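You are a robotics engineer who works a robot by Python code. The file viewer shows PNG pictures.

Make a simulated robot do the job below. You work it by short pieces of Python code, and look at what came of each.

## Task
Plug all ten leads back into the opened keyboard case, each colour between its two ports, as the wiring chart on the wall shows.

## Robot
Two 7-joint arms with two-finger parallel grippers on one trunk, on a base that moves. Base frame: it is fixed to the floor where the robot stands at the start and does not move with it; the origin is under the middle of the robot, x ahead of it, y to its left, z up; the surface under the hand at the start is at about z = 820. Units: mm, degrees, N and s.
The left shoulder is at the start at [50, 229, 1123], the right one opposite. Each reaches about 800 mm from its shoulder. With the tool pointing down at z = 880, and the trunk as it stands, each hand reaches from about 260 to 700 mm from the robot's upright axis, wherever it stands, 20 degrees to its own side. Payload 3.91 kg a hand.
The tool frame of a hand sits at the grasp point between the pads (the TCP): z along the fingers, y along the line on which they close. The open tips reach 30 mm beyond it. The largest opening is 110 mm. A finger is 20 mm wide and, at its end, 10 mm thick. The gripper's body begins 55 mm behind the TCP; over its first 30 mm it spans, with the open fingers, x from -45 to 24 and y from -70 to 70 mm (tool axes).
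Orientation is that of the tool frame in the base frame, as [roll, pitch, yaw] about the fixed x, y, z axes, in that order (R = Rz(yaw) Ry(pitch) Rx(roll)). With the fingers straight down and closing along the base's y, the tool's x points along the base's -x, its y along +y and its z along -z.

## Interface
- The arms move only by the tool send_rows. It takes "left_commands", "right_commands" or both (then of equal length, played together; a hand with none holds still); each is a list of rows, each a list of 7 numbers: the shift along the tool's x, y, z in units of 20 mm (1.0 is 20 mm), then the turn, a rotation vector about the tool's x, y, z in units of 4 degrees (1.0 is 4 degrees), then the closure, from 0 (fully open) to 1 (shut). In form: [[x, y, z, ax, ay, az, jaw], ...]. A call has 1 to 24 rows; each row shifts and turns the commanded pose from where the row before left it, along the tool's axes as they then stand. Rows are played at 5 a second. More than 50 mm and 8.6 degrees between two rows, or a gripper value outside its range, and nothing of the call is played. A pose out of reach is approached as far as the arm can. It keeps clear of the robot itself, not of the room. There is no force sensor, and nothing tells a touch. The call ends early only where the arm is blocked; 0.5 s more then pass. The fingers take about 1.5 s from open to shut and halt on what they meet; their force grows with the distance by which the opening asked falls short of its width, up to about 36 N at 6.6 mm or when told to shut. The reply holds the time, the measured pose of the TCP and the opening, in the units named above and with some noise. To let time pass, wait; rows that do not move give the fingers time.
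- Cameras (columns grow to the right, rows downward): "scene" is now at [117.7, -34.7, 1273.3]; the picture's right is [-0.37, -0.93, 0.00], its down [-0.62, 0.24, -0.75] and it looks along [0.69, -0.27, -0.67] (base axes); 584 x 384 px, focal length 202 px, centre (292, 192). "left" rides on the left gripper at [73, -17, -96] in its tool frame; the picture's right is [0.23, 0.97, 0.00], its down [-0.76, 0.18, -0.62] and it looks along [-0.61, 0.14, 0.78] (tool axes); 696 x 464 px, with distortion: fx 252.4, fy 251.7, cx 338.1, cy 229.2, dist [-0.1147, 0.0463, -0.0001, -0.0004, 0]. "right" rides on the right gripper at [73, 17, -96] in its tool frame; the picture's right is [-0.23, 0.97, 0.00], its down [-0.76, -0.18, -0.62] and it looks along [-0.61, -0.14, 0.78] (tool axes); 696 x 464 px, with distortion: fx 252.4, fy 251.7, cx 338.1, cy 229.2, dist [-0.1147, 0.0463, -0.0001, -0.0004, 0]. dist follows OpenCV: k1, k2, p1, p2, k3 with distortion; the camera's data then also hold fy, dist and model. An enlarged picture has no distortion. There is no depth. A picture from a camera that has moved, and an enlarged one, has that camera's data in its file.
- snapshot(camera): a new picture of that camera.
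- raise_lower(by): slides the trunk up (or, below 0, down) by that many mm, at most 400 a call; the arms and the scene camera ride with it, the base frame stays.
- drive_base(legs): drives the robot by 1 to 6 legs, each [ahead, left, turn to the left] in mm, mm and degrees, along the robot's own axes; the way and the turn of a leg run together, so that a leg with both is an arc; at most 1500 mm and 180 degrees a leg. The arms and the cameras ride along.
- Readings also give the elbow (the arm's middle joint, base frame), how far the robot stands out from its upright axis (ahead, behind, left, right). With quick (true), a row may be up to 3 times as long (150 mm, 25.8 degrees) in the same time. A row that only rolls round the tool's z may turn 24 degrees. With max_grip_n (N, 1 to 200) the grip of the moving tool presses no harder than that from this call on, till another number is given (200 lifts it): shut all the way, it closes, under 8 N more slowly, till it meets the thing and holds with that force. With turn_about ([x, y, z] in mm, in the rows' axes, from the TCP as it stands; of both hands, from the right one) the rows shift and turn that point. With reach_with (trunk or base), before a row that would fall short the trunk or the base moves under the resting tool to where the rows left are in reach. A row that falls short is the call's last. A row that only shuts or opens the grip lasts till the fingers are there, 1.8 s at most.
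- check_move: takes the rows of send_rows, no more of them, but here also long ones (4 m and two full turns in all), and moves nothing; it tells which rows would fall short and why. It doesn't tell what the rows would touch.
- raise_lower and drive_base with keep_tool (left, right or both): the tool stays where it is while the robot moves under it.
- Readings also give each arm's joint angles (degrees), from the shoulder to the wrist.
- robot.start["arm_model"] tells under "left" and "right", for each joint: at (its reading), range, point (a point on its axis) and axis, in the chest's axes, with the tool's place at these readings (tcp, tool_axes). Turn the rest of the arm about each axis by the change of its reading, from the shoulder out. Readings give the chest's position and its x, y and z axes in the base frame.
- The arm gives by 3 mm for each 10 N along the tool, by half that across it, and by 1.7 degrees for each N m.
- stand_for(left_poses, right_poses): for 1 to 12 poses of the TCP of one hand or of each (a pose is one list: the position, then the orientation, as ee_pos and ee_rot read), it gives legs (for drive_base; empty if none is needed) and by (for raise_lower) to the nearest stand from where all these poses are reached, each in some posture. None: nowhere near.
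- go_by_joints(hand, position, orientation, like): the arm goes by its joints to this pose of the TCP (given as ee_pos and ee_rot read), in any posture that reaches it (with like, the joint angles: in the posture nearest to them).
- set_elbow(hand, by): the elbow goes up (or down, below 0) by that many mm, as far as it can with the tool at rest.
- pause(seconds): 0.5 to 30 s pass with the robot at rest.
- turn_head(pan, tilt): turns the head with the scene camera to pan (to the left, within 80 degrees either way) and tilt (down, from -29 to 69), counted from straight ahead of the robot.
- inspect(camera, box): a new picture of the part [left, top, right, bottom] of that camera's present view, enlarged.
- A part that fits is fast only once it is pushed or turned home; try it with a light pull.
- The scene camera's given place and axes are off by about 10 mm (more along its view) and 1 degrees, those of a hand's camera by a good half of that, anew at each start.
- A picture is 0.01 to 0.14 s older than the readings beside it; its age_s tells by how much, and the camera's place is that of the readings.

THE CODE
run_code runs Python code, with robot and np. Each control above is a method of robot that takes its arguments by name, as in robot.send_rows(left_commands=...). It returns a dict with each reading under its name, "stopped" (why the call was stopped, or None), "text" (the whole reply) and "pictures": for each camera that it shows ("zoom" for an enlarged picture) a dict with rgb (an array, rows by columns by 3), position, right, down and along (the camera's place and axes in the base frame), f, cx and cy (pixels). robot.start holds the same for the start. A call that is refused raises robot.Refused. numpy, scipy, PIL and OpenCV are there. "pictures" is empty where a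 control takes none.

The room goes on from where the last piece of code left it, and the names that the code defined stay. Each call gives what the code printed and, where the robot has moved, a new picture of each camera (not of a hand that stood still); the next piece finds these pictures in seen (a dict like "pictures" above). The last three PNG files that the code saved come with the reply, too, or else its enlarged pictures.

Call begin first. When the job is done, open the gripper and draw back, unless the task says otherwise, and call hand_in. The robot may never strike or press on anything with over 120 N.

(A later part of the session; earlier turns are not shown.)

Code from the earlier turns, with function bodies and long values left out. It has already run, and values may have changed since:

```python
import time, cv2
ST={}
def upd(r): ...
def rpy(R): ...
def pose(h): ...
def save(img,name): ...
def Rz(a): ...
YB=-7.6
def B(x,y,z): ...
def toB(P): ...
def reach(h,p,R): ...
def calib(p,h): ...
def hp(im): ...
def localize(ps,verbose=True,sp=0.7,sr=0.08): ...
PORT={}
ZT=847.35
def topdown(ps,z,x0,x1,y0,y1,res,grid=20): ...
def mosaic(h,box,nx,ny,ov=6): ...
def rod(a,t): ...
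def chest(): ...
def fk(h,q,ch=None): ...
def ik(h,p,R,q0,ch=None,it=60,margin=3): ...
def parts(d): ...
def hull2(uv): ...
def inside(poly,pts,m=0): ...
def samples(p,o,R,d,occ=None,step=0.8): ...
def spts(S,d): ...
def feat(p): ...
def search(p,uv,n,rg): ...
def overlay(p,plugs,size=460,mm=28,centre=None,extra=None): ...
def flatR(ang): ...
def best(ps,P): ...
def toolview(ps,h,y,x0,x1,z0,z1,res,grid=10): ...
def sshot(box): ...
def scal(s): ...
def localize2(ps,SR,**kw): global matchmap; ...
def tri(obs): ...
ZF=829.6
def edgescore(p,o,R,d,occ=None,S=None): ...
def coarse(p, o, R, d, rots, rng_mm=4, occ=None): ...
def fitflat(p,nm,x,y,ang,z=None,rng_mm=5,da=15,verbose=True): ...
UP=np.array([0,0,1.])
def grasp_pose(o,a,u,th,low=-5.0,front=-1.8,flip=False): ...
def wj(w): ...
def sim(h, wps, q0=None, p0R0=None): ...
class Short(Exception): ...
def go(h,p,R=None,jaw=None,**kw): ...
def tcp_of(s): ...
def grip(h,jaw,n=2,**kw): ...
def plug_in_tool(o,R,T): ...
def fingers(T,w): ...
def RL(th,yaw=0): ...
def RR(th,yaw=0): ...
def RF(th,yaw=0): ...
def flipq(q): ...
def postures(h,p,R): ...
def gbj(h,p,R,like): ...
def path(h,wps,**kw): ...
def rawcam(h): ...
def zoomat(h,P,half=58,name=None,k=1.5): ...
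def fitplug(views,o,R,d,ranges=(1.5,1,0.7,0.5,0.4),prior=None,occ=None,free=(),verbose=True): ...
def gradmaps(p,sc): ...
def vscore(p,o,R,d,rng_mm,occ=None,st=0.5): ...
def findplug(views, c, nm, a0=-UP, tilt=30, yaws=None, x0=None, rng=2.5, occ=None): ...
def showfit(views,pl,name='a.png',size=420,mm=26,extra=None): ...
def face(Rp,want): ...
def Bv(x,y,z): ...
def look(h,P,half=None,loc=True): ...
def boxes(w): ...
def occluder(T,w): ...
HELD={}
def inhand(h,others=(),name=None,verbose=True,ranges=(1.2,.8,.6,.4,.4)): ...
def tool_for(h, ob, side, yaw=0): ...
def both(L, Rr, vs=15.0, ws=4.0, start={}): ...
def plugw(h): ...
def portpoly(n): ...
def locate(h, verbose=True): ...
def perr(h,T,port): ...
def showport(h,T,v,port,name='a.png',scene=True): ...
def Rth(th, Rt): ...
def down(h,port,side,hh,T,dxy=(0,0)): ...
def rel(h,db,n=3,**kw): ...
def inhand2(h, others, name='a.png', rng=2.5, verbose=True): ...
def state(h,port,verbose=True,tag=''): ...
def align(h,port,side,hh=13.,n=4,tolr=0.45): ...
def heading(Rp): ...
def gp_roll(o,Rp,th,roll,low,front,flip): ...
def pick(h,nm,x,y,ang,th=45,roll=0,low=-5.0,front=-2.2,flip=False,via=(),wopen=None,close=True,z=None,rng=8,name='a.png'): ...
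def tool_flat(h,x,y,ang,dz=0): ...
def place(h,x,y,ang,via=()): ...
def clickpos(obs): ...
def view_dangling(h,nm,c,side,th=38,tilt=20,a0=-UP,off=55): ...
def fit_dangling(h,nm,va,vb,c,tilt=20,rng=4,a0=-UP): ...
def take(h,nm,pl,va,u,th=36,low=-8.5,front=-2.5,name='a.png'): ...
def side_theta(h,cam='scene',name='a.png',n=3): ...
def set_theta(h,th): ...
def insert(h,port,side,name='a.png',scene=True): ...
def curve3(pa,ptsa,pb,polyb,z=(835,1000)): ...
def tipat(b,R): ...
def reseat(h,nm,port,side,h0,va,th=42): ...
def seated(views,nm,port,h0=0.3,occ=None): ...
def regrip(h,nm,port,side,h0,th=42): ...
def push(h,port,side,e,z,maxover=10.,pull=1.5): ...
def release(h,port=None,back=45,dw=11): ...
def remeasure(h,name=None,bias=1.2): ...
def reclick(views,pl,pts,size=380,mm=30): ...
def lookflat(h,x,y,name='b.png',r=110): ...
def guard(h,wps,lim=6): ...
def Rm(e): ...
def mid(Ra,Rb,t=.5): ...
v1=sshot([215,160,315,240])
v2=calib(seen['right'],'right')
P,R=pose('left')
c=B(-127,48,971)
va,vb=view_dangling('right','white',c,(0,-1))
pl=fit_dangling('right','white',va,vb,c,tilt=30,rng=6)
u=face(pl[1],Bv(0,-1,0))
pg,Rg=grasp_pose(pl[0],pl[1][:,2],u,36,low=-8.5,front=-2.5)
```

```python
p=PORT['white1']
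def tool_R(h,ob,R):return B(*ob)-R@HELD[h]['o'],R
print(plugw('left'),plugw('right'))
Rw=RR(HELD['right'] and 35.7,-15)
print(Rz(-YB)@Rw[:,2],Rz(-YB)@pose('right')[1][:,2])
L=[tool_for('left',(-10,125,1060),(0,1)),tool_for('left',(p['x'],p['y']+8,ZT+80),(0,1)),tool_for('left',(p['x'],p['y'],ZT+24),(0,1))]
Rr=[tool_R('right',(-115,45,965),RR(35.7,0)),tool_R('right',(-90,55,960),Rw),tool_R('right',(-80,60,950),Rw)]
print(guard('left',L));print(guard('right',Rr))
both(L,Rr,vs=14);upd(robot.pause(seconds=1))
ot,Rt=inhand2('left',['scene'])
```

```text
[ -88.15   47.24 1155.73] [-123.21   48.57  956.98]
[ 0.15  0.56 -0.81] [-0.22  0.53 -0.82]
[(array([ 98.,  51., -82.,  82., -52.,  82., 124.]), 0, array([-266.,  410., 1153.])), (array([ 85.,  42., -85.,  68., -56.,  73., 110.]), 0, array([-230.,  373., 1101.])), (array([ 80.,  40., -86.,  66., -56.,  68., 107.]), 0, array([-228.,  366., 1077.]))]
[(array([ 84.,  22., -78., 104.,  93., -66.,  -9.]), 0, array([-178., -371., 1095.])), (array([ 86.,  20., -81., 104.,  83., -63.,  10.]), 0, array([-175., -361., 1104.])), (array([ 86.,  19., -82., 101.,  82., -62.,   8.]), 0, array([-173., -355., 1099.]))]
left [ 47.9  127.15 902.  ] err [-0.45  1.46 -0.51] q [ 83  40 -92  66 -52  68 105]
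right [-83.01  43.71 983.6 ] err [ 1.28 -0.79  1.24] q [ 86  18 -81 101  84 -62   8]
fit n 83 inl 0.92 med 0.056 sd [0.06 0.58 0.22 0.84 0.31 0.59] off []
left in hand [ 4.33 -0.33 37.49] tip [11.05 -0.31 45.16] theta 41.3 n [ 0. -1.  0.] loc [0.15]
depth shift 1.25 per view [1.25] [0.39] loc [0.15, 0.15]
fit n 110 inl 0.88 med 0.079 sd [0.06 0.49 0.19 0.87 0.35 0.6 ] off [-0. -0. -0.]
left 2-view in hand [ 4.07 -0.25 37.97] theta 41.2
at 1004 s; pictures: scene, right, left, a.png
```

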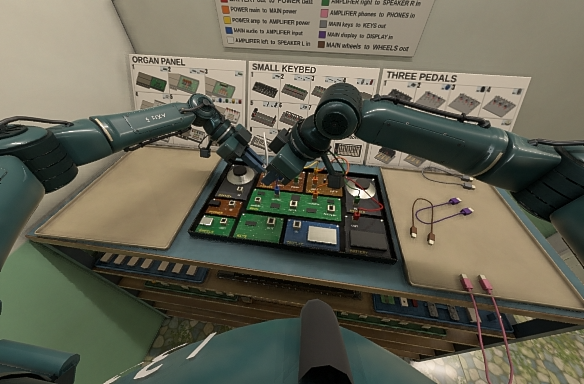

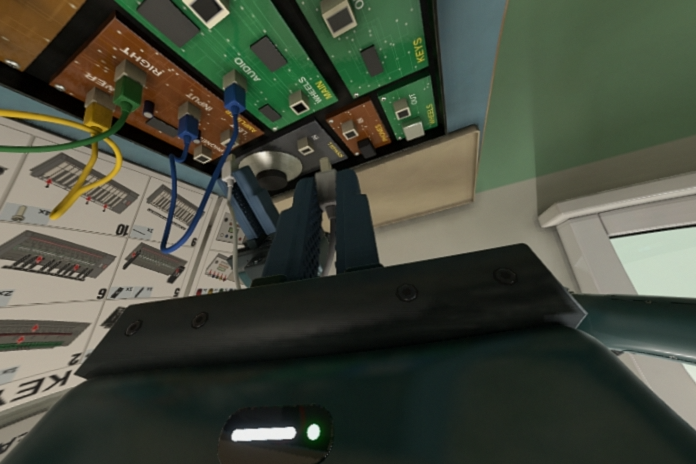

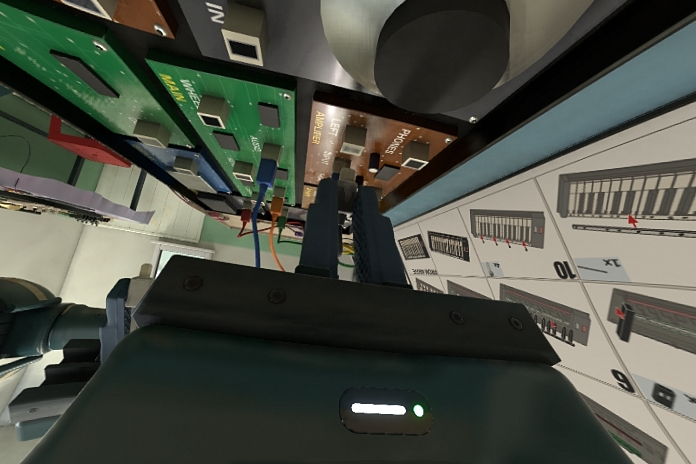

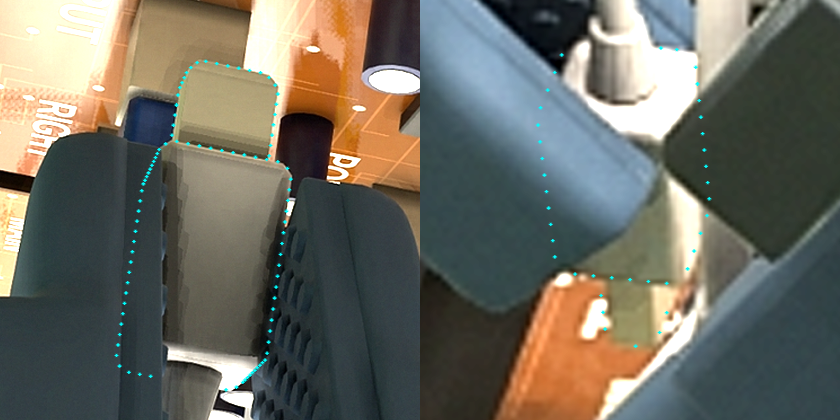

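```python
ot,Rt=inhand2('left',['right']);print(HELD['left']['o'])
```

```text
fit n 83 inl 0.94 med 0.054 sd [0.06 0.58 0.23 0.84 0.31 0.59] off []
left in hand [ 4.33 -0.33 37.48] tip [11.06 -0.31 45.15] theta 41.3 n [ 0. -1.  0.] loc [0.15]
depth shift 0.25 per view [0.25] [0.76] loc [0.15, 0.15]
fit n 181 inl 0.92 med 0.088 sd [0.06 0.17 0.09 0.42 0.3  0.59] off [ 0.   -0.01  0.01]
left 2-view in hand [ 3.96 -0.19 38.26] theta 41.6
[ 4.06 -0.24 38.01]
at 1004 s; pictures: a.png
```

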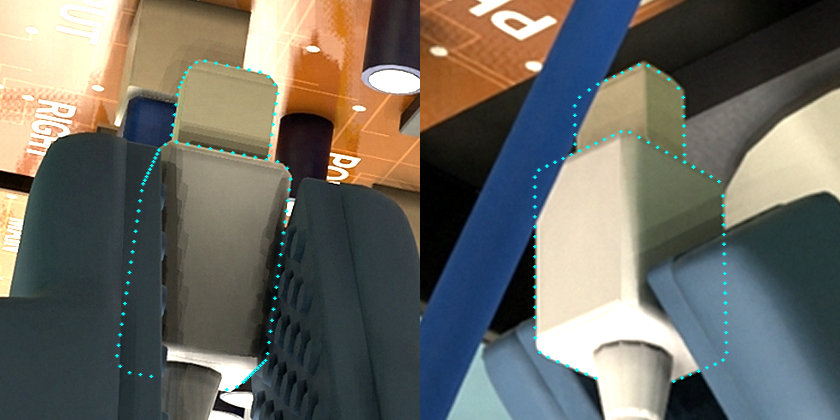

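```python
HELD['left'].update(o=ot,R=Rt)
insert('left','white1',(0,1),scene=False)
```

```text
align tip (-0.55 0.64) h 24.25 tilt (-0.3 -0.1)
  align tip (0.35 0.72) h 12.96 tilt (-0.3 -0.1)
  align tip (0.51 -0.31) h 12.99 tilt (-0.3 -0.1)
  align tip (-0.46 -0.29) h 12.92 tilt (-0.3 -0.1)
  align tip (0.52 -0.37) h 12.92 tilt (-0.3 -0.1)
  enter tip (0.49 0.05) h 7.89 tilt (-0.2 -0.3)
  push cmd 3.0 tip (0.21 -0.01) h 6.02 tilt (-0.1 -0.2)
  push cmd 0.0 tip (0.18 0.00) h 5.08 tilt (0.2 -0.2)
  push cmd -3.0 tip (0.30 -0.04) h 4.04 tilt (0.2 -0.2)
  push cmd -4.5 tip (0.35 0.00) h 0.86 tilt (0.2 -0.1)
  push cmd -6.0 tip (0.36 0.01) h 0.00 tilt (0.2 -0.2)
  push cmd -7.5 tip (0.36 -0.02) h -0.06 tilt (0.2 -0.2)
  push cmd -9.0 tip (0.37 0.01) h -0.08 tilt (0.2 -0.3)
  pull tip (0.34 0.07) h -0.07 tilt (-0.1 0.2)
at 1024 s; pictures: scene, left, a.png
```

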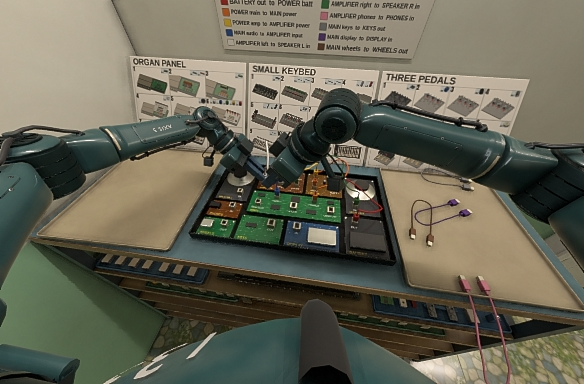

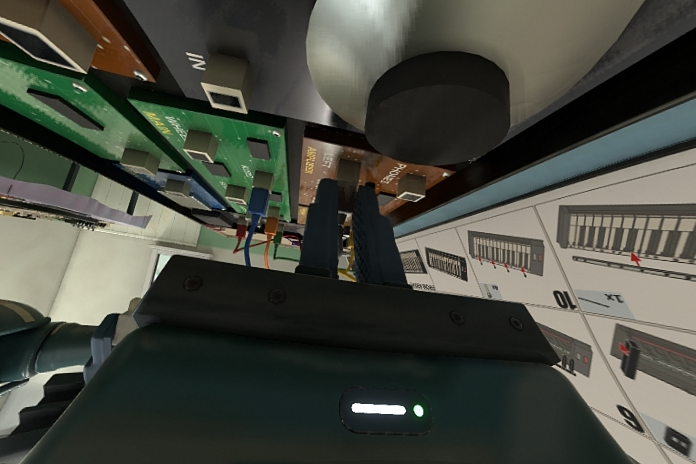

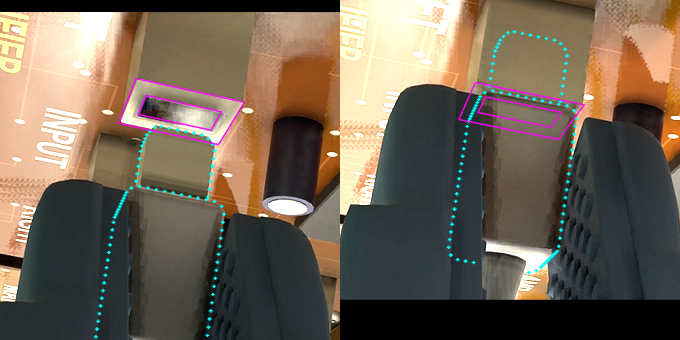

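```python
release('left','white1')
P,R=pose('left');go('left',P+Bv(10,120,50),R,vs=15)
side=(-1,0);p=PORT['white2']
w=[tool_for('right',(-80,110,945),side),tool_for('right',(p['x']-15,p['y'],ZT+55),side),tool_for('right',(p['x'],p['y'],ZT+24),side)]
for s_ in sim('right',w+[tool_for('right',(p['x'],p['y'],ZT-9),side)]):print(s_)
v=sshot([195,110,405,270]);save(v['rgb'],'a.png')
```

```text
left width 23.5
jump on release [-0.68 -0.23  0.12]
white1 shoulder [0.16 0.04 0.19] tilt [-0.46 -0.13] inl 0.99
left [ 58.43 304.6  982.5 ] err [ 2.04 -0.76 -0.5 ] 0.0 w 23.5 q [ 90  44 -88  39 -50  94  87]
(array([ 91., -12., -89.,  87.,  56., -96.,  97.]), 0, array([-176., -189., 1127.]))
(array([  92.,  -18., -100.,   63.,   61.,  -84.,   96.]), np.float64(55.5), array([-184., -163., 1128.]))
(array([ 71., -18., -77.,  67.,  29., -89.,  81.]), np.float64(72.1), array([-199., -164., 1028.]))
(array([ 61., -18., -69.,  60.,  15., -95.,  78.]), np.float64(80.0), array([-217., -164.,  984.]))
at 1030 s; pictures: scene, left, s.png, a.png
```

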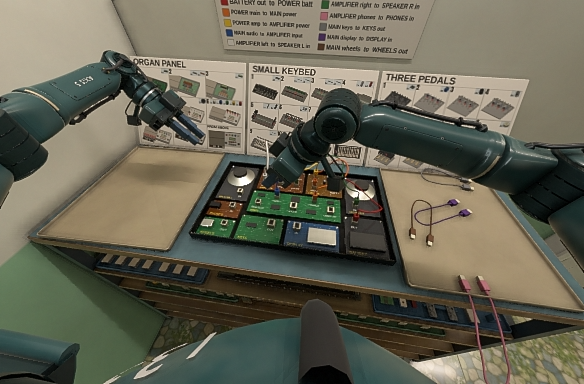

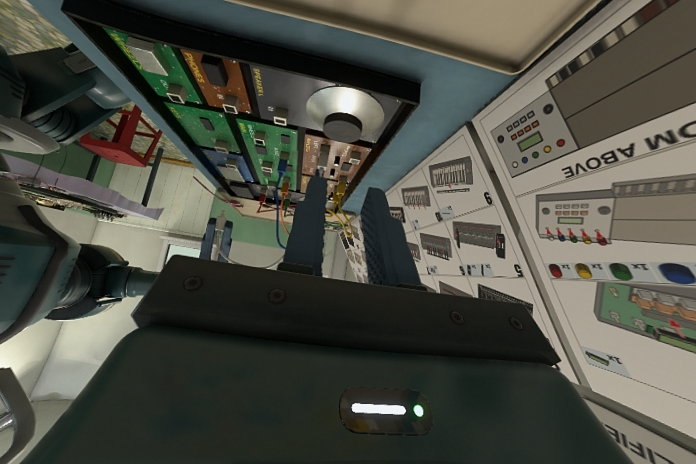

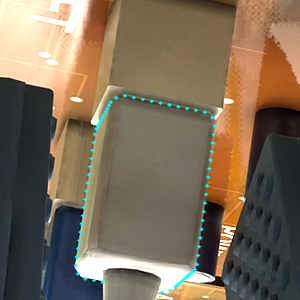

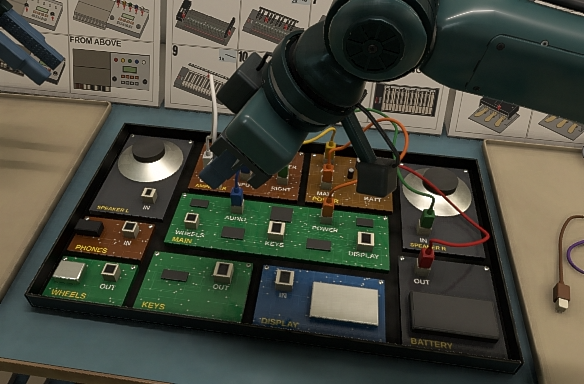

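```python
for port in('white2','pink2','brown2','brown1'):
  p=PORT[port]
  tg=tool_for('right',(p['x'],p['y'],ZT-5),(-1,0))
  print(port,reach('right',*tg)[:600])
  print(robot.stand_for(right_poses=[list(map(float,np.r_[tg[0],rpy(tg[1])]))])['text'][:400])
print(robot.start['arm_model']['right']['range'])
print(toB(ST['chest position']),{k:ST[k] for k in ST if 'stand' in k or 'base' in k})
```

```text
white2 right hand would fall short: row 7 (row 7: joint 2 at its end (1 is at the shoulder); short by 5.0 mm and 2.0 degrees; no clear posture reaches the last pose from here; it does with the base 100.0 mm ahead and 0.0 to the left; it does with the tool turned by [10.0, 9.0, 6.0] degrees about the base axes; with reach_with the robot looks for a place from which the rows are in reach)
legs: [[-75.0, 225.0, 0.0]]
by: 0.0
pink2 every row is in reach
legs: [[-75.0, 150.0, 0.0]]
by: 0.0
brown2 right hand would fall short: row 7 (row 7: joint 2 at its end (1 is at the shoulder); short by 3.0 mm and 1.0 degrees; no clear posture reaches the last pose from here; it does with the base 71.0 mm ahead and 71.0 to the left; it does with the tool turned by [10.0, 9.0, 6.0] degrees about the base axes; with reach_with the robot looks for a place from which the rows are in reach)
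legs: [[-75.0, 75.0, 0.0]]
by: 0.0
brown1 every row is in reach
legs: []
by: -100.0
[[-66.0, 170.0], [-23.0, 147.0], [-147.0, 147.0], [2.0, 144.0], [-164.0, 164.0], [-115.0, 115.0], [-172.0, 172.0]]
[-524.29  -47.76 1119.2 ] {'stands out': [640.0, 295.0, 526.0, 364.0]}
at 1030 s; pictures: scene
```

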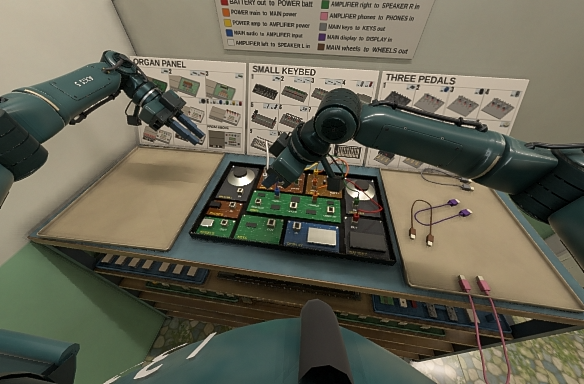

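```python
for port in('white2','pink2','brown2'):
  p=PORT[port]
  for dy in(50,70):
    for dz in(0,-60,60):
      w=[tool_for('right',(-80,110-dy,945-dz),side),tool_for('right',(p['x'],p['y']-dy,ZT+24-dz),side),tool_for('right',(p['x'],p['y']-dy,ZT-9-dz),side)]
      print(port,dy,dz,sim('right',w)[-1])
print(toB(ST['left_elbow']) if 'left_elbow' in ST else [k for k in ST])
```

```text
white2 50 0 (array([ 81., -15., -98.,  69.,  48., -80.,  91.]), 0, array([-183., -178., 1070.]))
white2 50 -60 (array([ 89., -14., -95.,  72.,  55., -83.,  90.]), 0, array([-178., -182., 1111.]))
white2 50 60 (array([  73.,  -16., -100.,   64.,   41.,  -76.,   91.]), 0, array([-195., -173., 1030.]))
white2 70 0 (array([ 81., -11., -98.,  74.,  47., -81.,  92.]), 0, array([-177., -199., 1070.]))
white2 70 -60 (array([ 89., -10., -95.,  77.,  54., -84.,  90.]), 0, array([-172., -202., 1111.]))
white2 70 60 (array([  73.,  -12., -100.,   69.,   40.,  -77.,   92.]), 0, array([-188., -194., 1029.]))
pink2 50 0 (array([ 81., -15., -99.,  80.,  47., -87.,  99.]), 0, array([-183., -178., 1070.]))
pink2 50 -60 (array([ 90., -14., -96.,  82.,  55., -89.,  99.]), 0, array([-178., -180., 1115.]))
pink2 50 60 (array([  73.,  -15., -102.,   75.,   39.,  -83.,   99.]), 0, array([-195., -175., 1027.]))
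pink2 70 0 (array([ 81., -11., -99.,  84.,  46., -87., 100.]), 0, array([-177., -198., 1070.]))
pink2 70 -60 (array([ 89., -11., -96.,  87.,  54., -90.,  99.]), 0, array([-173., -199., 1114.]))
pink2 70 60 (array([  73.,  -11., -102.,   80.,   39.,  -84.,  100.]), 0, array([-189., -195., 1026.]))
brown2 50 0 (array([  81.,  -16., -100.,   89.,   47.,  -93.,  108.]), 0, array([-186., -171., 1069.]))
brown2 50 -60 (array([ 90., -16., -96.,  91.,  56., -95., 108.]), 0, array([-181., -171., 1117.]))
brown2 50 60 (array([  72.,  -16., -104.,   84.,   39.,  -90.,  107.]), 0, array([-198., -171., 1022.]))
brown2 70 0 (array([  81.,  -12., -100.,   94.,   47.,  -94.,  109.]), 0, array([-180., -190., 1068.]))
brown2 70 -60 (array([ 90., -12., -96.,  96.,  56., -96., 109.]), 0, array([-175., -190., 1117.]))
brown2 70 60 (array([  72.,  -12., -104.,   89.,   38.,  -91.,  108.]), 0, array([-192., -190., 1020.]))
[-240.88  381.59 1119.  ]
at 1030 s; pictures: none, as the robot has not moved
```

```python
print({k:ST[k] for k in ST if 'chest' in k})
r=upd(robot.drive_base(legs=[[0,50,0]],keep_tool='right'));print(r['stopped'],r['text'][:300])
print(toB(ST['chest position']),plugw('right'),toB(ST['left_elbow']),toB(pose('left')[0]))
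side=(-1,0);p=PORT['white2']
w=[tool_for('right',(-80,110,945),side),tool_for('right',(p['x']-15,p['y'],ZT+55),side),tool_for('right',(p['x'],p['y'],ZT+24),side)]
for s_ in sim('right',w+[tool_for('right',(p['x'],p['y'],ZT-9),side)]):print(s_)
v=sshot([215,110,425,270]);save(v['rgb'],'a.png')
```

```text
{'chest position': [114.0, -203.0, 1119.2], 'chest axes': [[0.9916, -0.1291, 0.0], [0.1291, 0.9916, 0.0], [0.0, 0.0, 1.0]]}
None time_s: 1031.6
left_ee_pos: [745.0, 117.3, 981.9]
left_ee_rot: [-179.8, 41.5, 82.8]
left_grip_width: 23.5
left_joint angles: [90.0, 43.9, -88.3, 38.7, -49.9, 94.3, 86.9]
left_elbow: [461.7, 236.8, 1119.5]
right_ee_pos: [563.2, -172.4, 983.8]
right_ee_rot: [179.9, 35.9, -112.4]
right_grip_width: 11.3
[-524.93    0.88 1118.4 ] [-78.88  57.63 951.5 ] [-237.81  434.16 1119.5 ] [ 58.81 353.18 981.9 ]
(array([ 90.,  -4., -88.,  98.,  55., -99.,  98.]), 0, array([-166., -188., 1120.]))
(array([ 86., -14., -92.,  75.,  51., -88.,  90.]), 0, array([-179., -134., 1100.]))
(array([ 84., -14., -94.,  70.,  49., -83.,  89.]), 0, array([-181., -131., 1084.]))
(array([ 80., -15., -97.,  69.,  47., -81.,  90.]), 0, array([-184., -129., 1067.]))
at 1032 s; pictures: scene, left, a.png
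```

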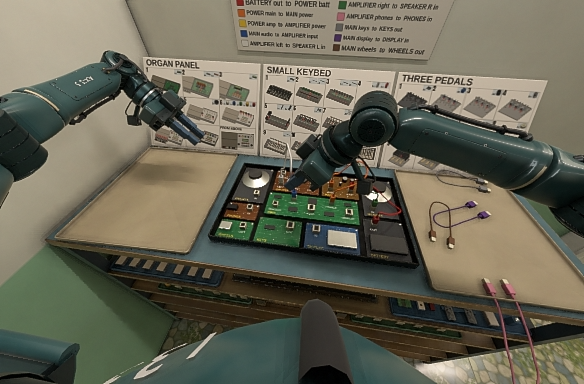

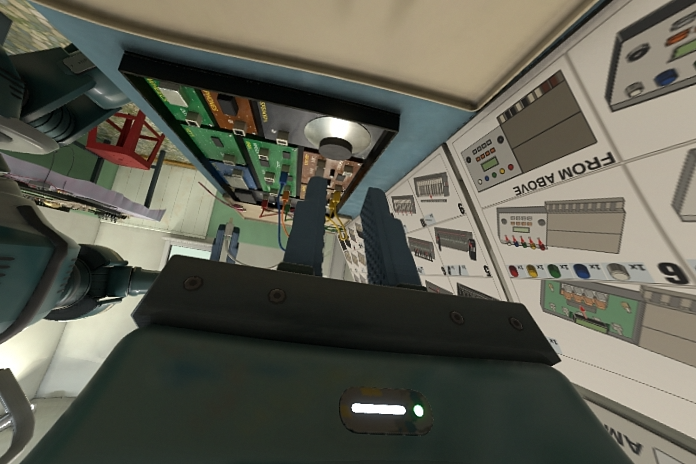

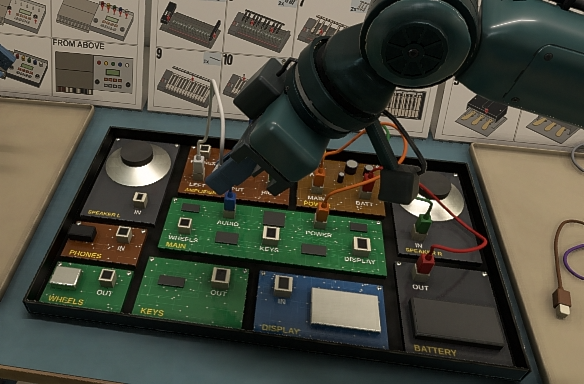

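```python
w[-1]=tool_for('right',(p['x'],p['y'],ZT+26),side)
path('right',w,vs=12,ws=4);upd(robot.pause(seconds=1))
ot,Rt=inhand2('right',['left']);print(HELD['right']['o']);state('right','white2',tag='hover');None
```

```text
right [-25.17 165.93 904.4 ] err [ 0.67  0.58 -1.31] 0.1 w 11.3 q [ 82 -14 -94  70  48 -84  88]
fit n 85 inl 0.94 med 0.061 sd [0.59 0.19 0.36 0.35 1.03 0.54] off []
right in hand [ 5.67 -0.08 35.81] tip [11.58 -0.09 44.12] theta 35.4 n [-0.  1.  0.] loc [0.15]
depth shift 0.25 per view [0.25] [0.87] loc [0.15, 0.15]
fit n 147 inl 0.97 med 0.062 sd [0.14 0.07 0.12 0.27 0.41 0.53] off [ 0.04 -0.05  0.1 ]
right 2-view in hand [ 5.64 -0.07 35.69] theta 35.7
[ 5.82 -0.13 35.67]
  hover tip (0.52 0.57) h 25.43 tilt (0.1 -0.1)
at 1040 s; pictures: scene, right, a.png
```

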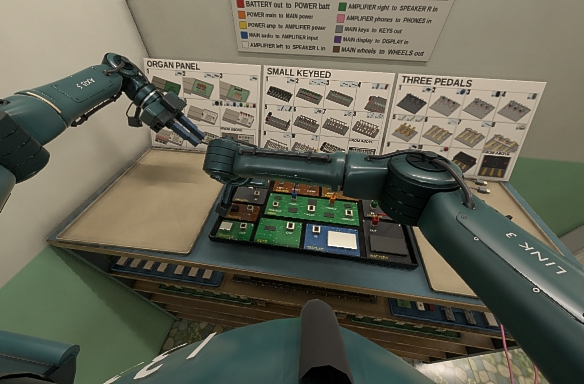

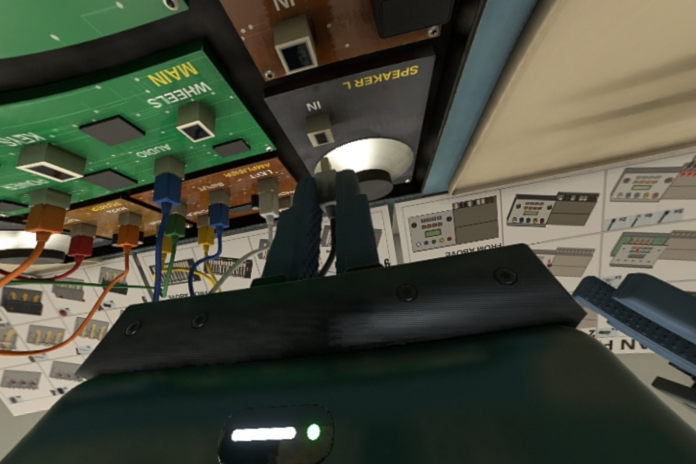

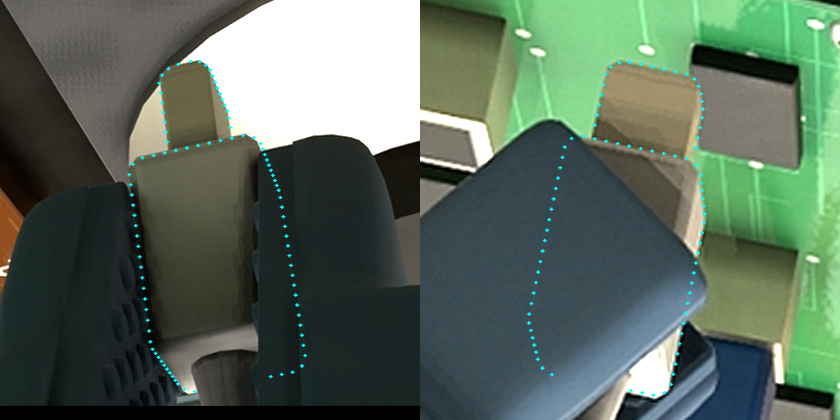

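```python
HELD['right'].update(o=ot,R=Rt)
insert('right','white2',(-1,0),scene=False)
```

```text
align tip (0.62 0.66) h 25.48 tilt (0.1 -0.1)
  align tip (-0.39 0.67) h 13.92 tilt (0.1 -0.1)
  align tip (-0.13 -0.41) h 12.82 tilt (0.1 -0.1)
  enter tip (-0.42 0.07) h 7.91 tilt (0.4 -0.1)
  push cmd 3.0 tip (0.10 0.09) h 5.60 tilt (0.2 -0.1)
  push cmd 0.0 tip (0.33 0.10) h 4.36 tilt (0.4 -0.1)
  push cmd -3.0 tip (0.52 0.11) h 1.66 tilt (0.5 -0.1)
  push cmd -6.0 tip (0.45 0.12) h -0.06 tilt (0.7 -0.0)
  push cmd -7.5 tip (0.47 0.12) h -0.10 tilt (0.9 0.1)
  push cmd -9.0 tip (0.49 0.13) h -0.13 tilt (1.0 0.1)
  pull tip (0.38 0.08) h -0.13 tilt (0.1 0.1)
at 1056 s; pictures: scene, right, a.png
```

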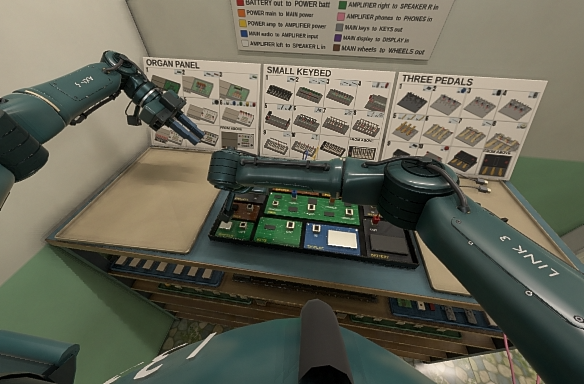

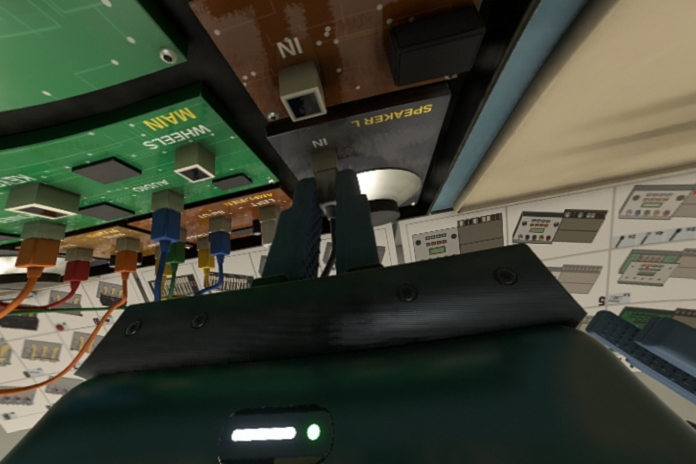

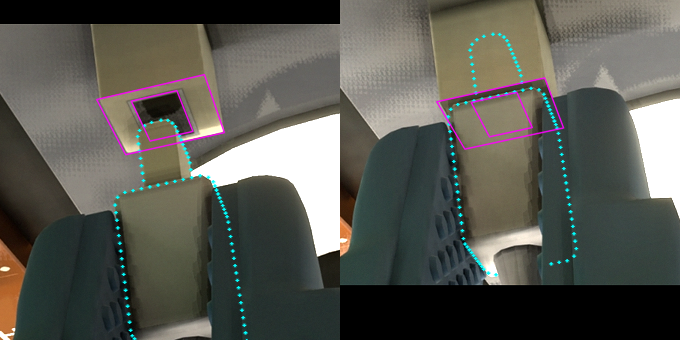

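```python
release('right','white2')
P,R=pose('right')
w=[(B(-125,140,1000),R),(B(-125,-50,1030),R),(B(-110,-200,1050),R)]
print(guard('right',w))
path('right',w,vs=22)
v=sshot([215,110,425,270]);save(v['rgb'],'a.png')
v=sshot([440,250,584,384]);save(v['rgb'],'b.png')
```

```text
right width 23.4
jump on release [-0.76 -0.03  0.19]
white2 shoulder [ 0.01  0.04 -0.06] tilt [0.08 0.38] inl 0.94
[(array([  90.,  -10.,  -85.,   96.,   55., -104.,  100.]), 0, array([-171., -153., 1127.])), (array([  90.,   25.,  -77.,  128.,   62., -106.,   95.]), 0, array([-184., -341., 1130.])), (array([ 88.,  59., -69., 136.,  69., -95.,  73.]), 0, array([-294., -481., 1128.]))]
right [-112.81 -199.47 1053.1 ] err [-2.81  0.53  3.1 ] 0.1 w 23.4 q [ 96  60 -77 136  70 -91  74]
at 1064 s; pictures: scene, right, s.png, a.png, b.png
```

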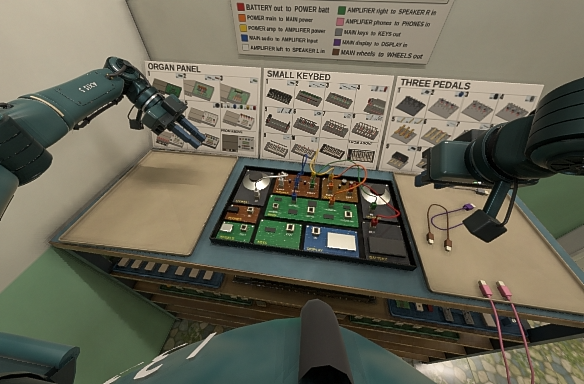

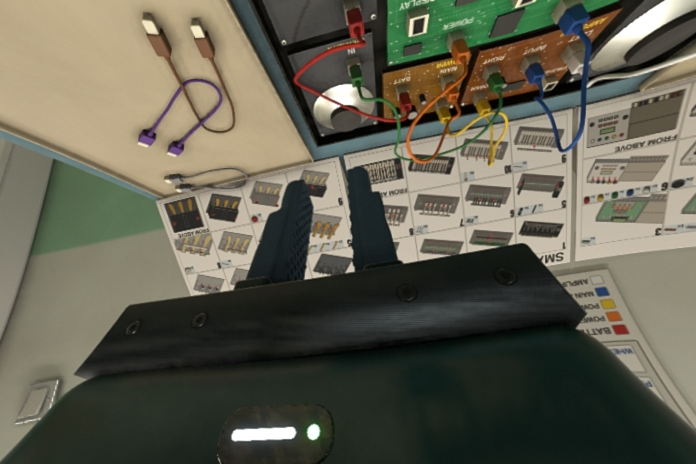

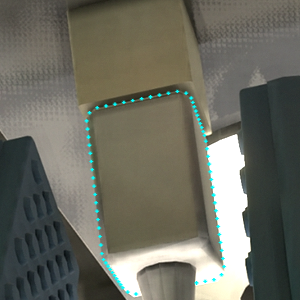

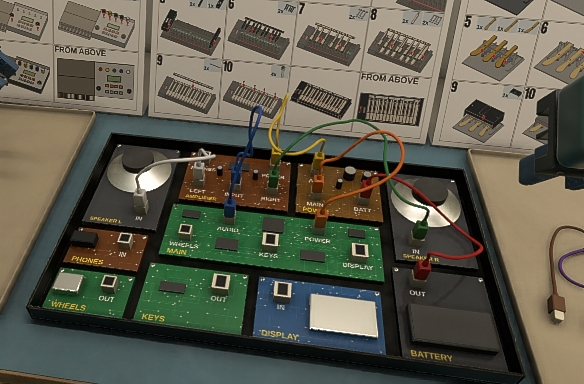

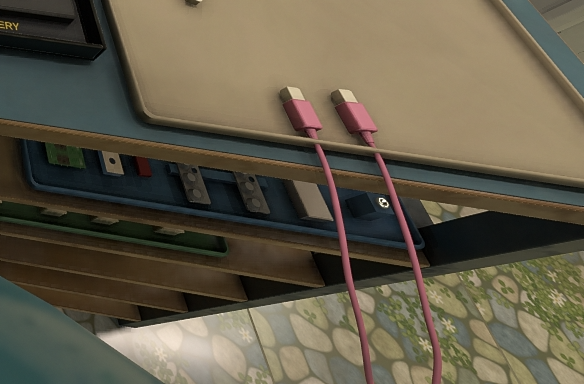

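```python
v1=sshot([235,150,315,203]);save(v1['rgb'],'a.png')
v2=zoomat('left',B(60,130,870),75);save(v2['rgb'],'b.png')
v3=zoomat('right',B(60,130,870),90);save(v3['rgb'],'s.png')
```

```text
at 1064 s; pictures: a.png, b.png, s.png
```

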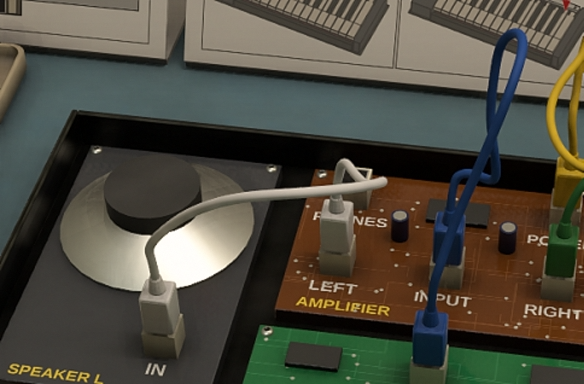

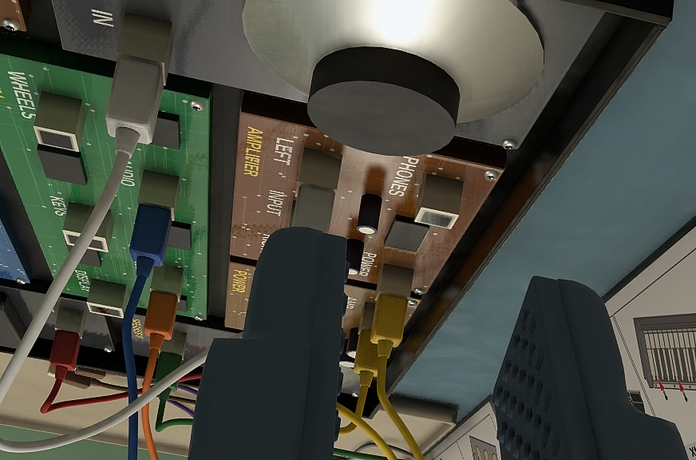

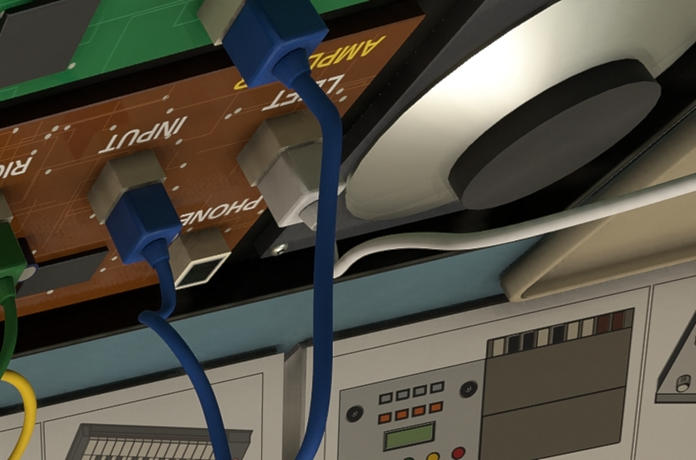

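```python
v3=zoomat('right',B(-20,110,900),130);save(v3['rgb'],'s.png')
v2=zoomat('left',B(-10,120,910),120);save(v2['rgb'],'b.png')
```

```text
at 1064 s; pictures: s.png, b.png
```

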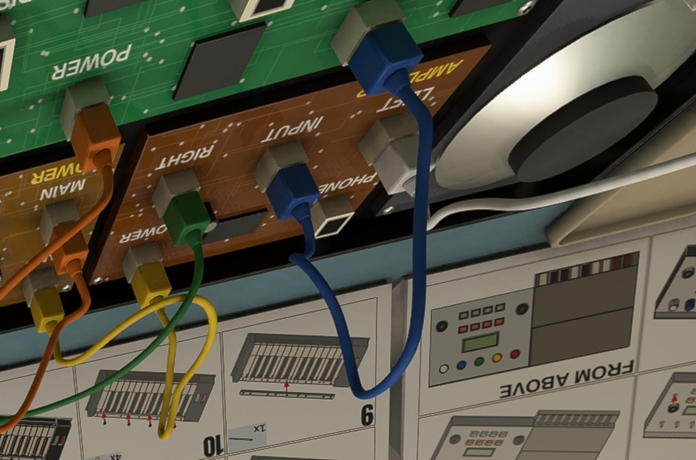

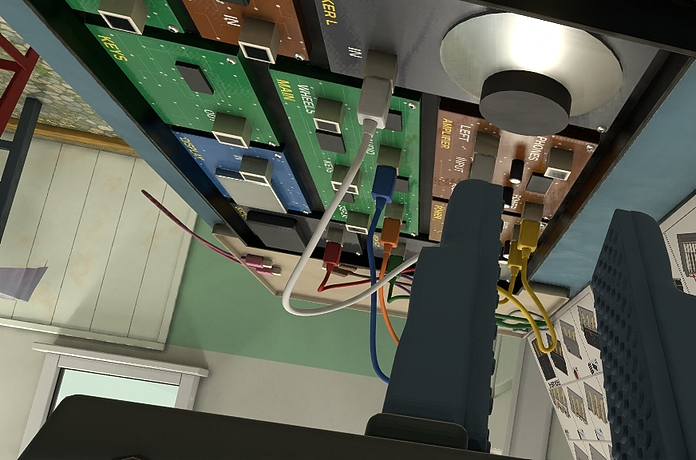

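```python
curve3(v1,[(152,250),(175,218),(230,198),(290,190),(345,186),(385,183),(360,176)],v2,[(368,135),(352,175),(325,220),(298,268),(286,298),(298,313),(340,305),(380,285),(418,258),(470,215)])
lookflat('scene',-230,-400,r=150)
```

```text
(152, 250) [[-14.0, 163.0, 893.0]]
(175, 218) [[-27.0, 147.0, 924.0], [-28.0, 147.0, 924.0]]
(230, 198) [[-39.0, 123.0, 948.0]]
(290, 190) [[-38.0, 102.0, 953.0]]
(345, 186) [[47.0, 99.0, 882.0], [45.0, 99.0, 884.0], [43.0, 99.0, 885.0], [42.0, 98.0, 886.0], [41.0, 98.0, 888.0], [39.0, 98.0, 889.0], [38.0, 98.0, 890.0], [36.0, 97.0, 892.0], [34.0, 97.0, 893.0], [33.0, 97.0, 894.0], [32.0, 96.0, 896.0], [30.0, 96.0, 897.0], [29.0, 96.0, 898.0], [27.0, 96.0, 900.0], [25.0, 95.0, 901.0], [23.0, 95.0, 904.0], [21.0, 94.0, 905.0], [-25.0, 85.0, 946.0], [-26.0, 85.0, 947.0]]
(385, 183) [[28.0, 80.0, 902.0], [26.0, 79.0, 904.0], [25.0, 79.0, 906.0], [22.0, 79.0, 908.0], [21.0, 79.0, 909.0], [20.0, 78.0, 910.0], [18.0, 78.0, 911.0], [17.0, 78.0, 912.0], [16.0, 78.0, 913.0], [15.0, 78.0, 914.0], [10.0, 77.0, 918.0], [9.0, 77.0, 920.0], [8.0, 77.0, 920.0], [7.0, 76.0, 922.0], [5.0, 76.0, 922.0], [4.0, 76.0, 924.0], [3.0, 76.0, 924.0], [2.0, 76.0, 926.0], [0.0, 75.0, 927.0], [-1.0, 75.0, 928.0], [-2.0, 75.0, 929.0], [-3.0, 75.0, 930.0], [-4.0, 75.0, 931.0], [-6.0, 74.0, 932.0], [-7.0, 74.0, 934.0], [-8.0, 74.0, 934.0], [-9.0, 74.0, 936.0], [-12.0, 73.0, 938.0], [-13.0, 73.0, 939.0], [-17.0, 73.0, 942.0], [-18.0, 72.0, 944.0]]
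(360, 176) [[29.0, 90.0, 904.0], [25.0, 89.0, 908.0], [23.0, 89.0, 909.0], [20.0, 88.0, 912.0], [19.0, 88.0, 913.0], [18.0, 88.0, 914.0], [16.0, 88.0, 915.0], [14.0, 87.0, 918.0], [12.0, 87.0, 918.0], [11.0, 87.0, 920.0], [10.0, 86.0, 920.0], [9.0, 86.0, 922.0], [8.0, 86.0, 922.0], [6.0, 86.0, 924.0], [5.0, 85.0, 925.0], [4.0, 85.0, 926.0], [3.0, 85.0, 927.0], [2.0, 85.0, 928.0], [-0.0, 85.0, 930.0], [-1.0, 84.0, 930.0], [-2.0, 84.0, 932.0], [-4.0, 84.0, 933.0], [-5.0, 84.0, 934.0], [-6.0, 83.0, 935.0], [-9.0, 83.0, 938.0], [-10.0, 83.0, 938.0], [-13.0, 82.0, 941.0], [-14.0, 82.0, 942.0], [-17.0, 81.0, 944.0]]
at 1064 s; pictures: b.png
```

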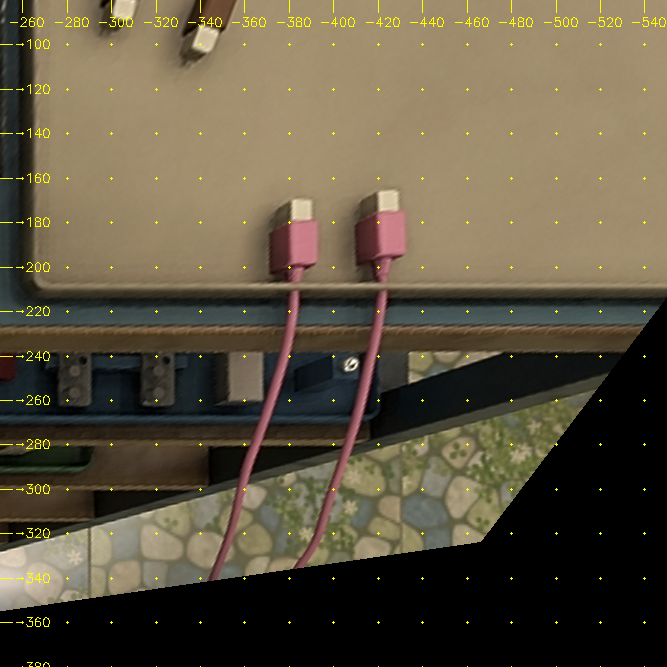

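```python
print(ST['right_joint angles'])
for (x,y,ang) in[(-180,-385,-3),(-177,-424,-3)]:
    pg,Rg=gp_roll(B(x,y,ZF),flatR(ang),42,0,-5,-2.2,False)
    print((x,y,ang))
    for o in postures('right',pg,Rg):print('   ',o)
    for o in postures('right',pg+UP*45-Rg[:,2]*10,Rg):print('      ',o)
P,R=pose('right')
w=[(B(-110,-330,1030),R@Rz(-60)),(B(-150,-400,980),R@Rz(-120)),(pg+UP*45-Rg[:,2]*10,Rg),(pg,Rg)]
for s_ in sim('right',w):print(s_)
```

```text
[95.6, 59.8, -77.4, 136.2, 70.2, -91.2, 74.5]
(-180, -385, -3)
    (array([  68.,  111., -103.,  137., -142.,   29.,   54.]), np.float64(43.1), array([-561., -524., 1160.]))
    (array([  88.,  111., -131.,  140.,    2.,  -36., -103.]), 0, array([-573., -522., 1120.]))
    (array([  97.,  119., -127.,  137., -138.,   32.,   39.]), np.float64(33.5), array([-609., -506., 1102.]))
       (array([ 104.,  124., -126.,  137., -131.,   33.,   29.]), np.float64(37.3), array([-627., -493., 1080.]))
       (array([  92.,  120., -119.,  136.,   46.,  -26., -144.]), np.float64(42.2), array([-612., -505., 1116.]))
       (array([  99.,  122., -124.,  137., -131.,   30.,   31.]), np.float64(40.2), array([-622., -499., 1095.]))
(-177, -424, -3)
    (array([ 105.,  123., -136.,  135., -154.,   32.,   46.]), 0, array([-620., -496., 1077.]))
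    (array([  83.,  114., -123.,  135.,    8.,  -28., -108.]), 0, array([-585., -517., 1132.]))
    (array([  75.,  114., -110.,  133., -146.,   24.,   52.]), np.float64(25.4), array([-581., -518., 1151.]))
       (array([  98.,  126., -121.,  141., -139.,   36.,   37.]), 0, array([-640., -488., 1096.]))
       (array([  94.,  125., -119.,  141.,   38.,  -34., -139.]), 0, array([-635., -492., 1109.]))
       (array([  93.,  124., -118.,  141., -142.,   34.,   42.]), 0, array([-634., -493., 1112.]))
(array([ 94.,  86., -81., 133.,  73., -75., -11.]), 0, array([-434., -535., 1136.]))
(array([ 88., 104., -87., 134.,  72., -60., -85.]), 0, array([-530., -533., 1133.]))
(array([  78.,  121., -109.,  141.,   28.,  -29., -123.]), np.float64(1.9), array([-615., -504., 1154.]))
(array([  88.,  116., -127.,  135.,   12.,  -28., -114.]), 0, array([-593., -514., 1121.]))
at 1064 s; pictures: none, as the robot has not moved
```

```python
for dz in(100,160):
  for (x,y,ang) in[(-180,-385,-3),(-177,-424,-3)]:
    pg,Rg=gp_roll(B(x,y,ZF-dz),flatR(ang),42,0,-5,-2.2,False)
    w=[(B(-110,-330,1030-dz),R@Rz(-60)),(B(-150,-400,980-dz),R@Rz(-120)),(pg+UP*45-Rg[:,2]*10,Rg),(pg,Rg)]
    print(dz,y)
    for s_ in sim('right',w)[2:]:print('  ',s_)
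r=upd(robot.turn_head(pan=-45,tilt=55)) if False else None
print({k:v for k,v in ST.items() if 'head' in k})
```

```text
100 -385
   (array([  65.,   99., -122.,  134.,  -24.,  -40.,  -74.]), 0, array([-509., -536., 1135.]))
   (array([  65.,   89., -129.,  125.,  -33.,  -44.,  -61.]), 0, array([-458., -537., 1109.]))
100 -424
   (array([  70.,  105., -124.,  129.,  -23.,  -30.,  -76.]), 0, array([-536., -532., 1140.]))
   (array([  76.,   94., -137.,  120.,  -36.,  -35.,  -59.]), 0, array([-483., -538., 1117.]))
160 -385
   (array([  56.,   88., -123.,  124.,  -36.,  -45.,  -58.]), 0, array([-456., -536., 1105.]))
   (array([  53.,   78., -125.,  114.,  -40.,  -48.,  -49.]), 0, array([-415., -526., 1071.]))
160 -424
   (array([  59.,   92., -124.,  119.,  -40.,  -37.,  -54.]), 0, array([-474., -538., 1117.]))
   (array([  56.,   81., -128.,  109.,  -46.,  -42.,  -43.]), 0, array([-427., -531., 1084.]))
{'robot x, y, heading': [118.7, -155.9, -7.3], 'head pan, tilt': [8.1, 44.9]}
at 1064 s; pictures: none, as the robot has not moved
```

```python
r=upd(robot.raise_lower(by=120));print(r['stopped'],toB(ST['chest position']))
r=upd(robot.turn_head(pan=-70,tilt=40));save(r['pictures']['scene']['rgb'] if r['pictures'] else robot.snapshot(camera='scene')['pictures']['scene']['rgb'],'a.png')
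r=upd(robot.turn_head(pan=-10,tilt=48))
print(toB(pose('right')[0]),toB(pose('left')[0]))
```

```text
None [-525.1     0.66 1248.3 ]
[-111.61 -199.41 1173.6 ] [  57.91  354.57 1102.  ]
at 1070 s; pictures: scene, right, left, a.png
```

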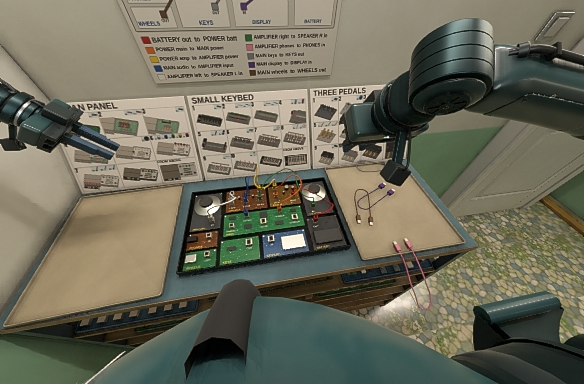

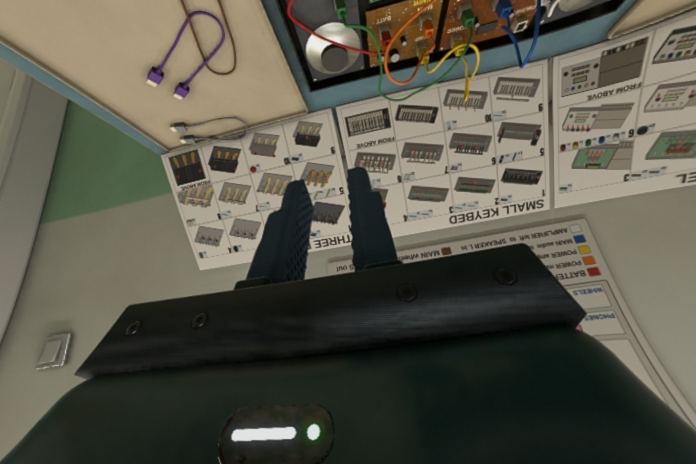

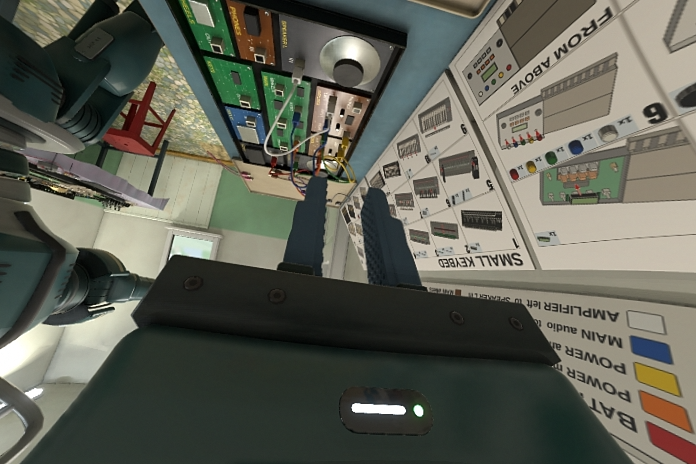

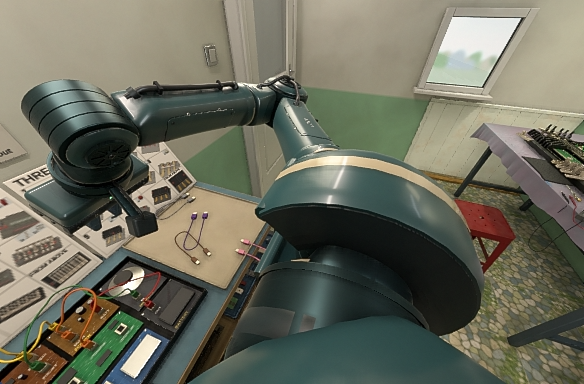

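```python
pg,Rg=gp_roll(B(-177,-424,ZF),flatR(-3),42,0,-5,-2.2,False)
P,R=pose('right')
w=[(B(-110,-330,1090),R@Rz(-60)),(B(-150,-400,1000),R@Rz(-120)),(pg+UP*55-Rg[:,2]*10,Rg)]
for s_ in guard('right',w):print('  ',s_)
path('right',[(a,b,wj(40)) for a,b in w],vs=20,ws=7);upd(robot.pause(seconds=0.5))
s=zoomat('right',B(-180,-405,ZF),100,'a.png',1)
for x,y in((-180,-385),(-177,-424)):
    o,Rp,d=fitflat(s,'pink',x,y,-3,rng_mm=6)
    save(overlay(s,[(o,Rp,d)],420,30),'b.png' if y>-400 else 's.png')
```

```text
(array([ 89.,  87., -89., 134.,  62., -67.,  -7.]), 0, array([-438., -537., 1248.]))
   (array([  77.,  100., -100.,  131.,   50.,  -44.,  -73.]), 0, array([-509., -537., 1253.]))
   (array([  72.,  103., -127.,  128.,  -25.,  -30.,  -74.]), 0, array([-530., -534., 1254.]))
right [-214.38 -421.15  912.3 ] err [ 0.15  0.88 -0.47] 0.5 w 40.0 q [  66  103 -122  128  -28  -31  -69]
pink [-180.72 -384.57  829.35] ang 0.8 score 0.33 inl 0.89
pink [-176.65 -423.45  829.36] ang 2.7 score 0.77 inl 0.96
at 1077 s; pictures: scene, right, a.png, b.png, s.png
```

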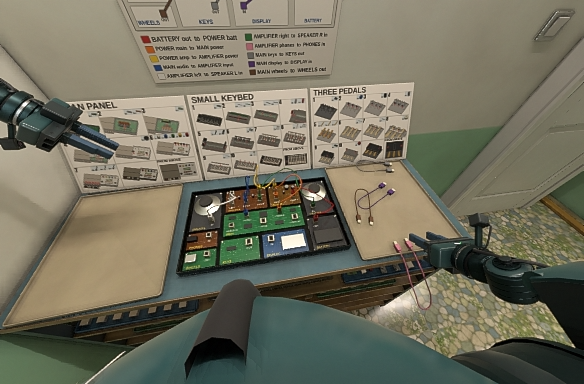

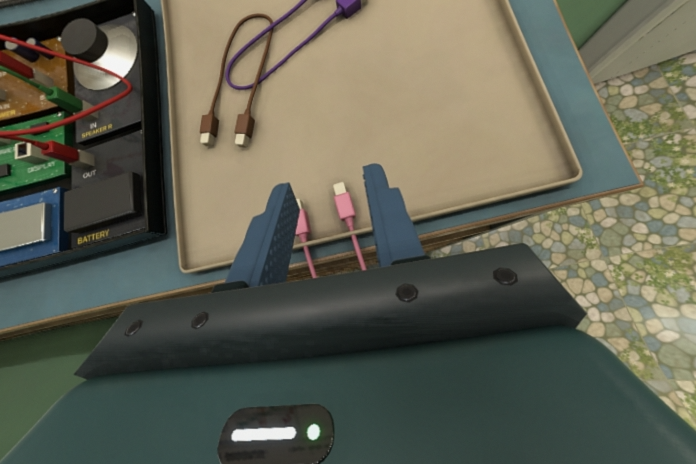

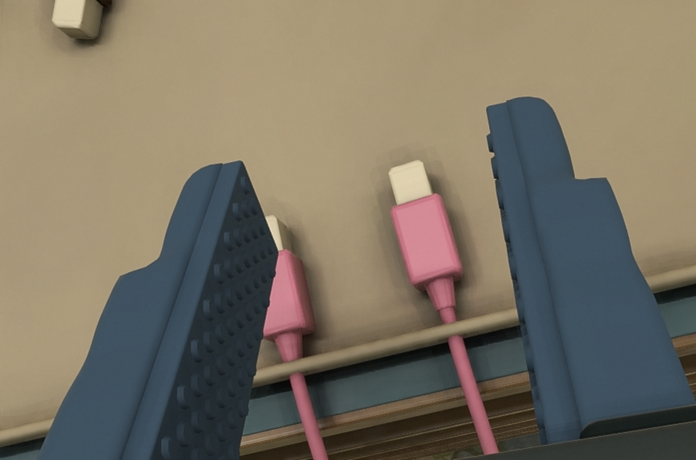

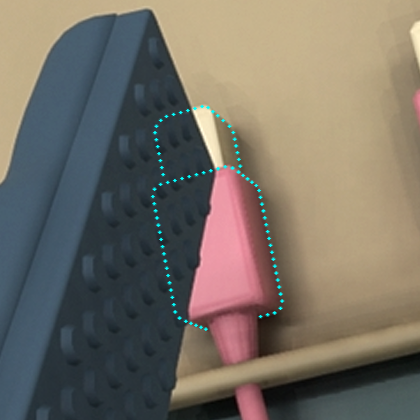

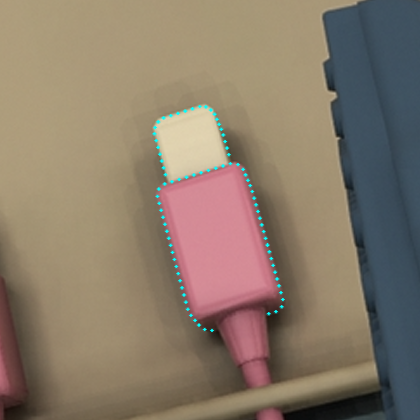

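```python
s=zoomat('right',B(-210,-415,830),45,'a.png',1)
v=zoomat('scene',B(-210,-405,830),30,'b.png',1)
```

```text
at 1077 s; pictures: a.png, b.png
```

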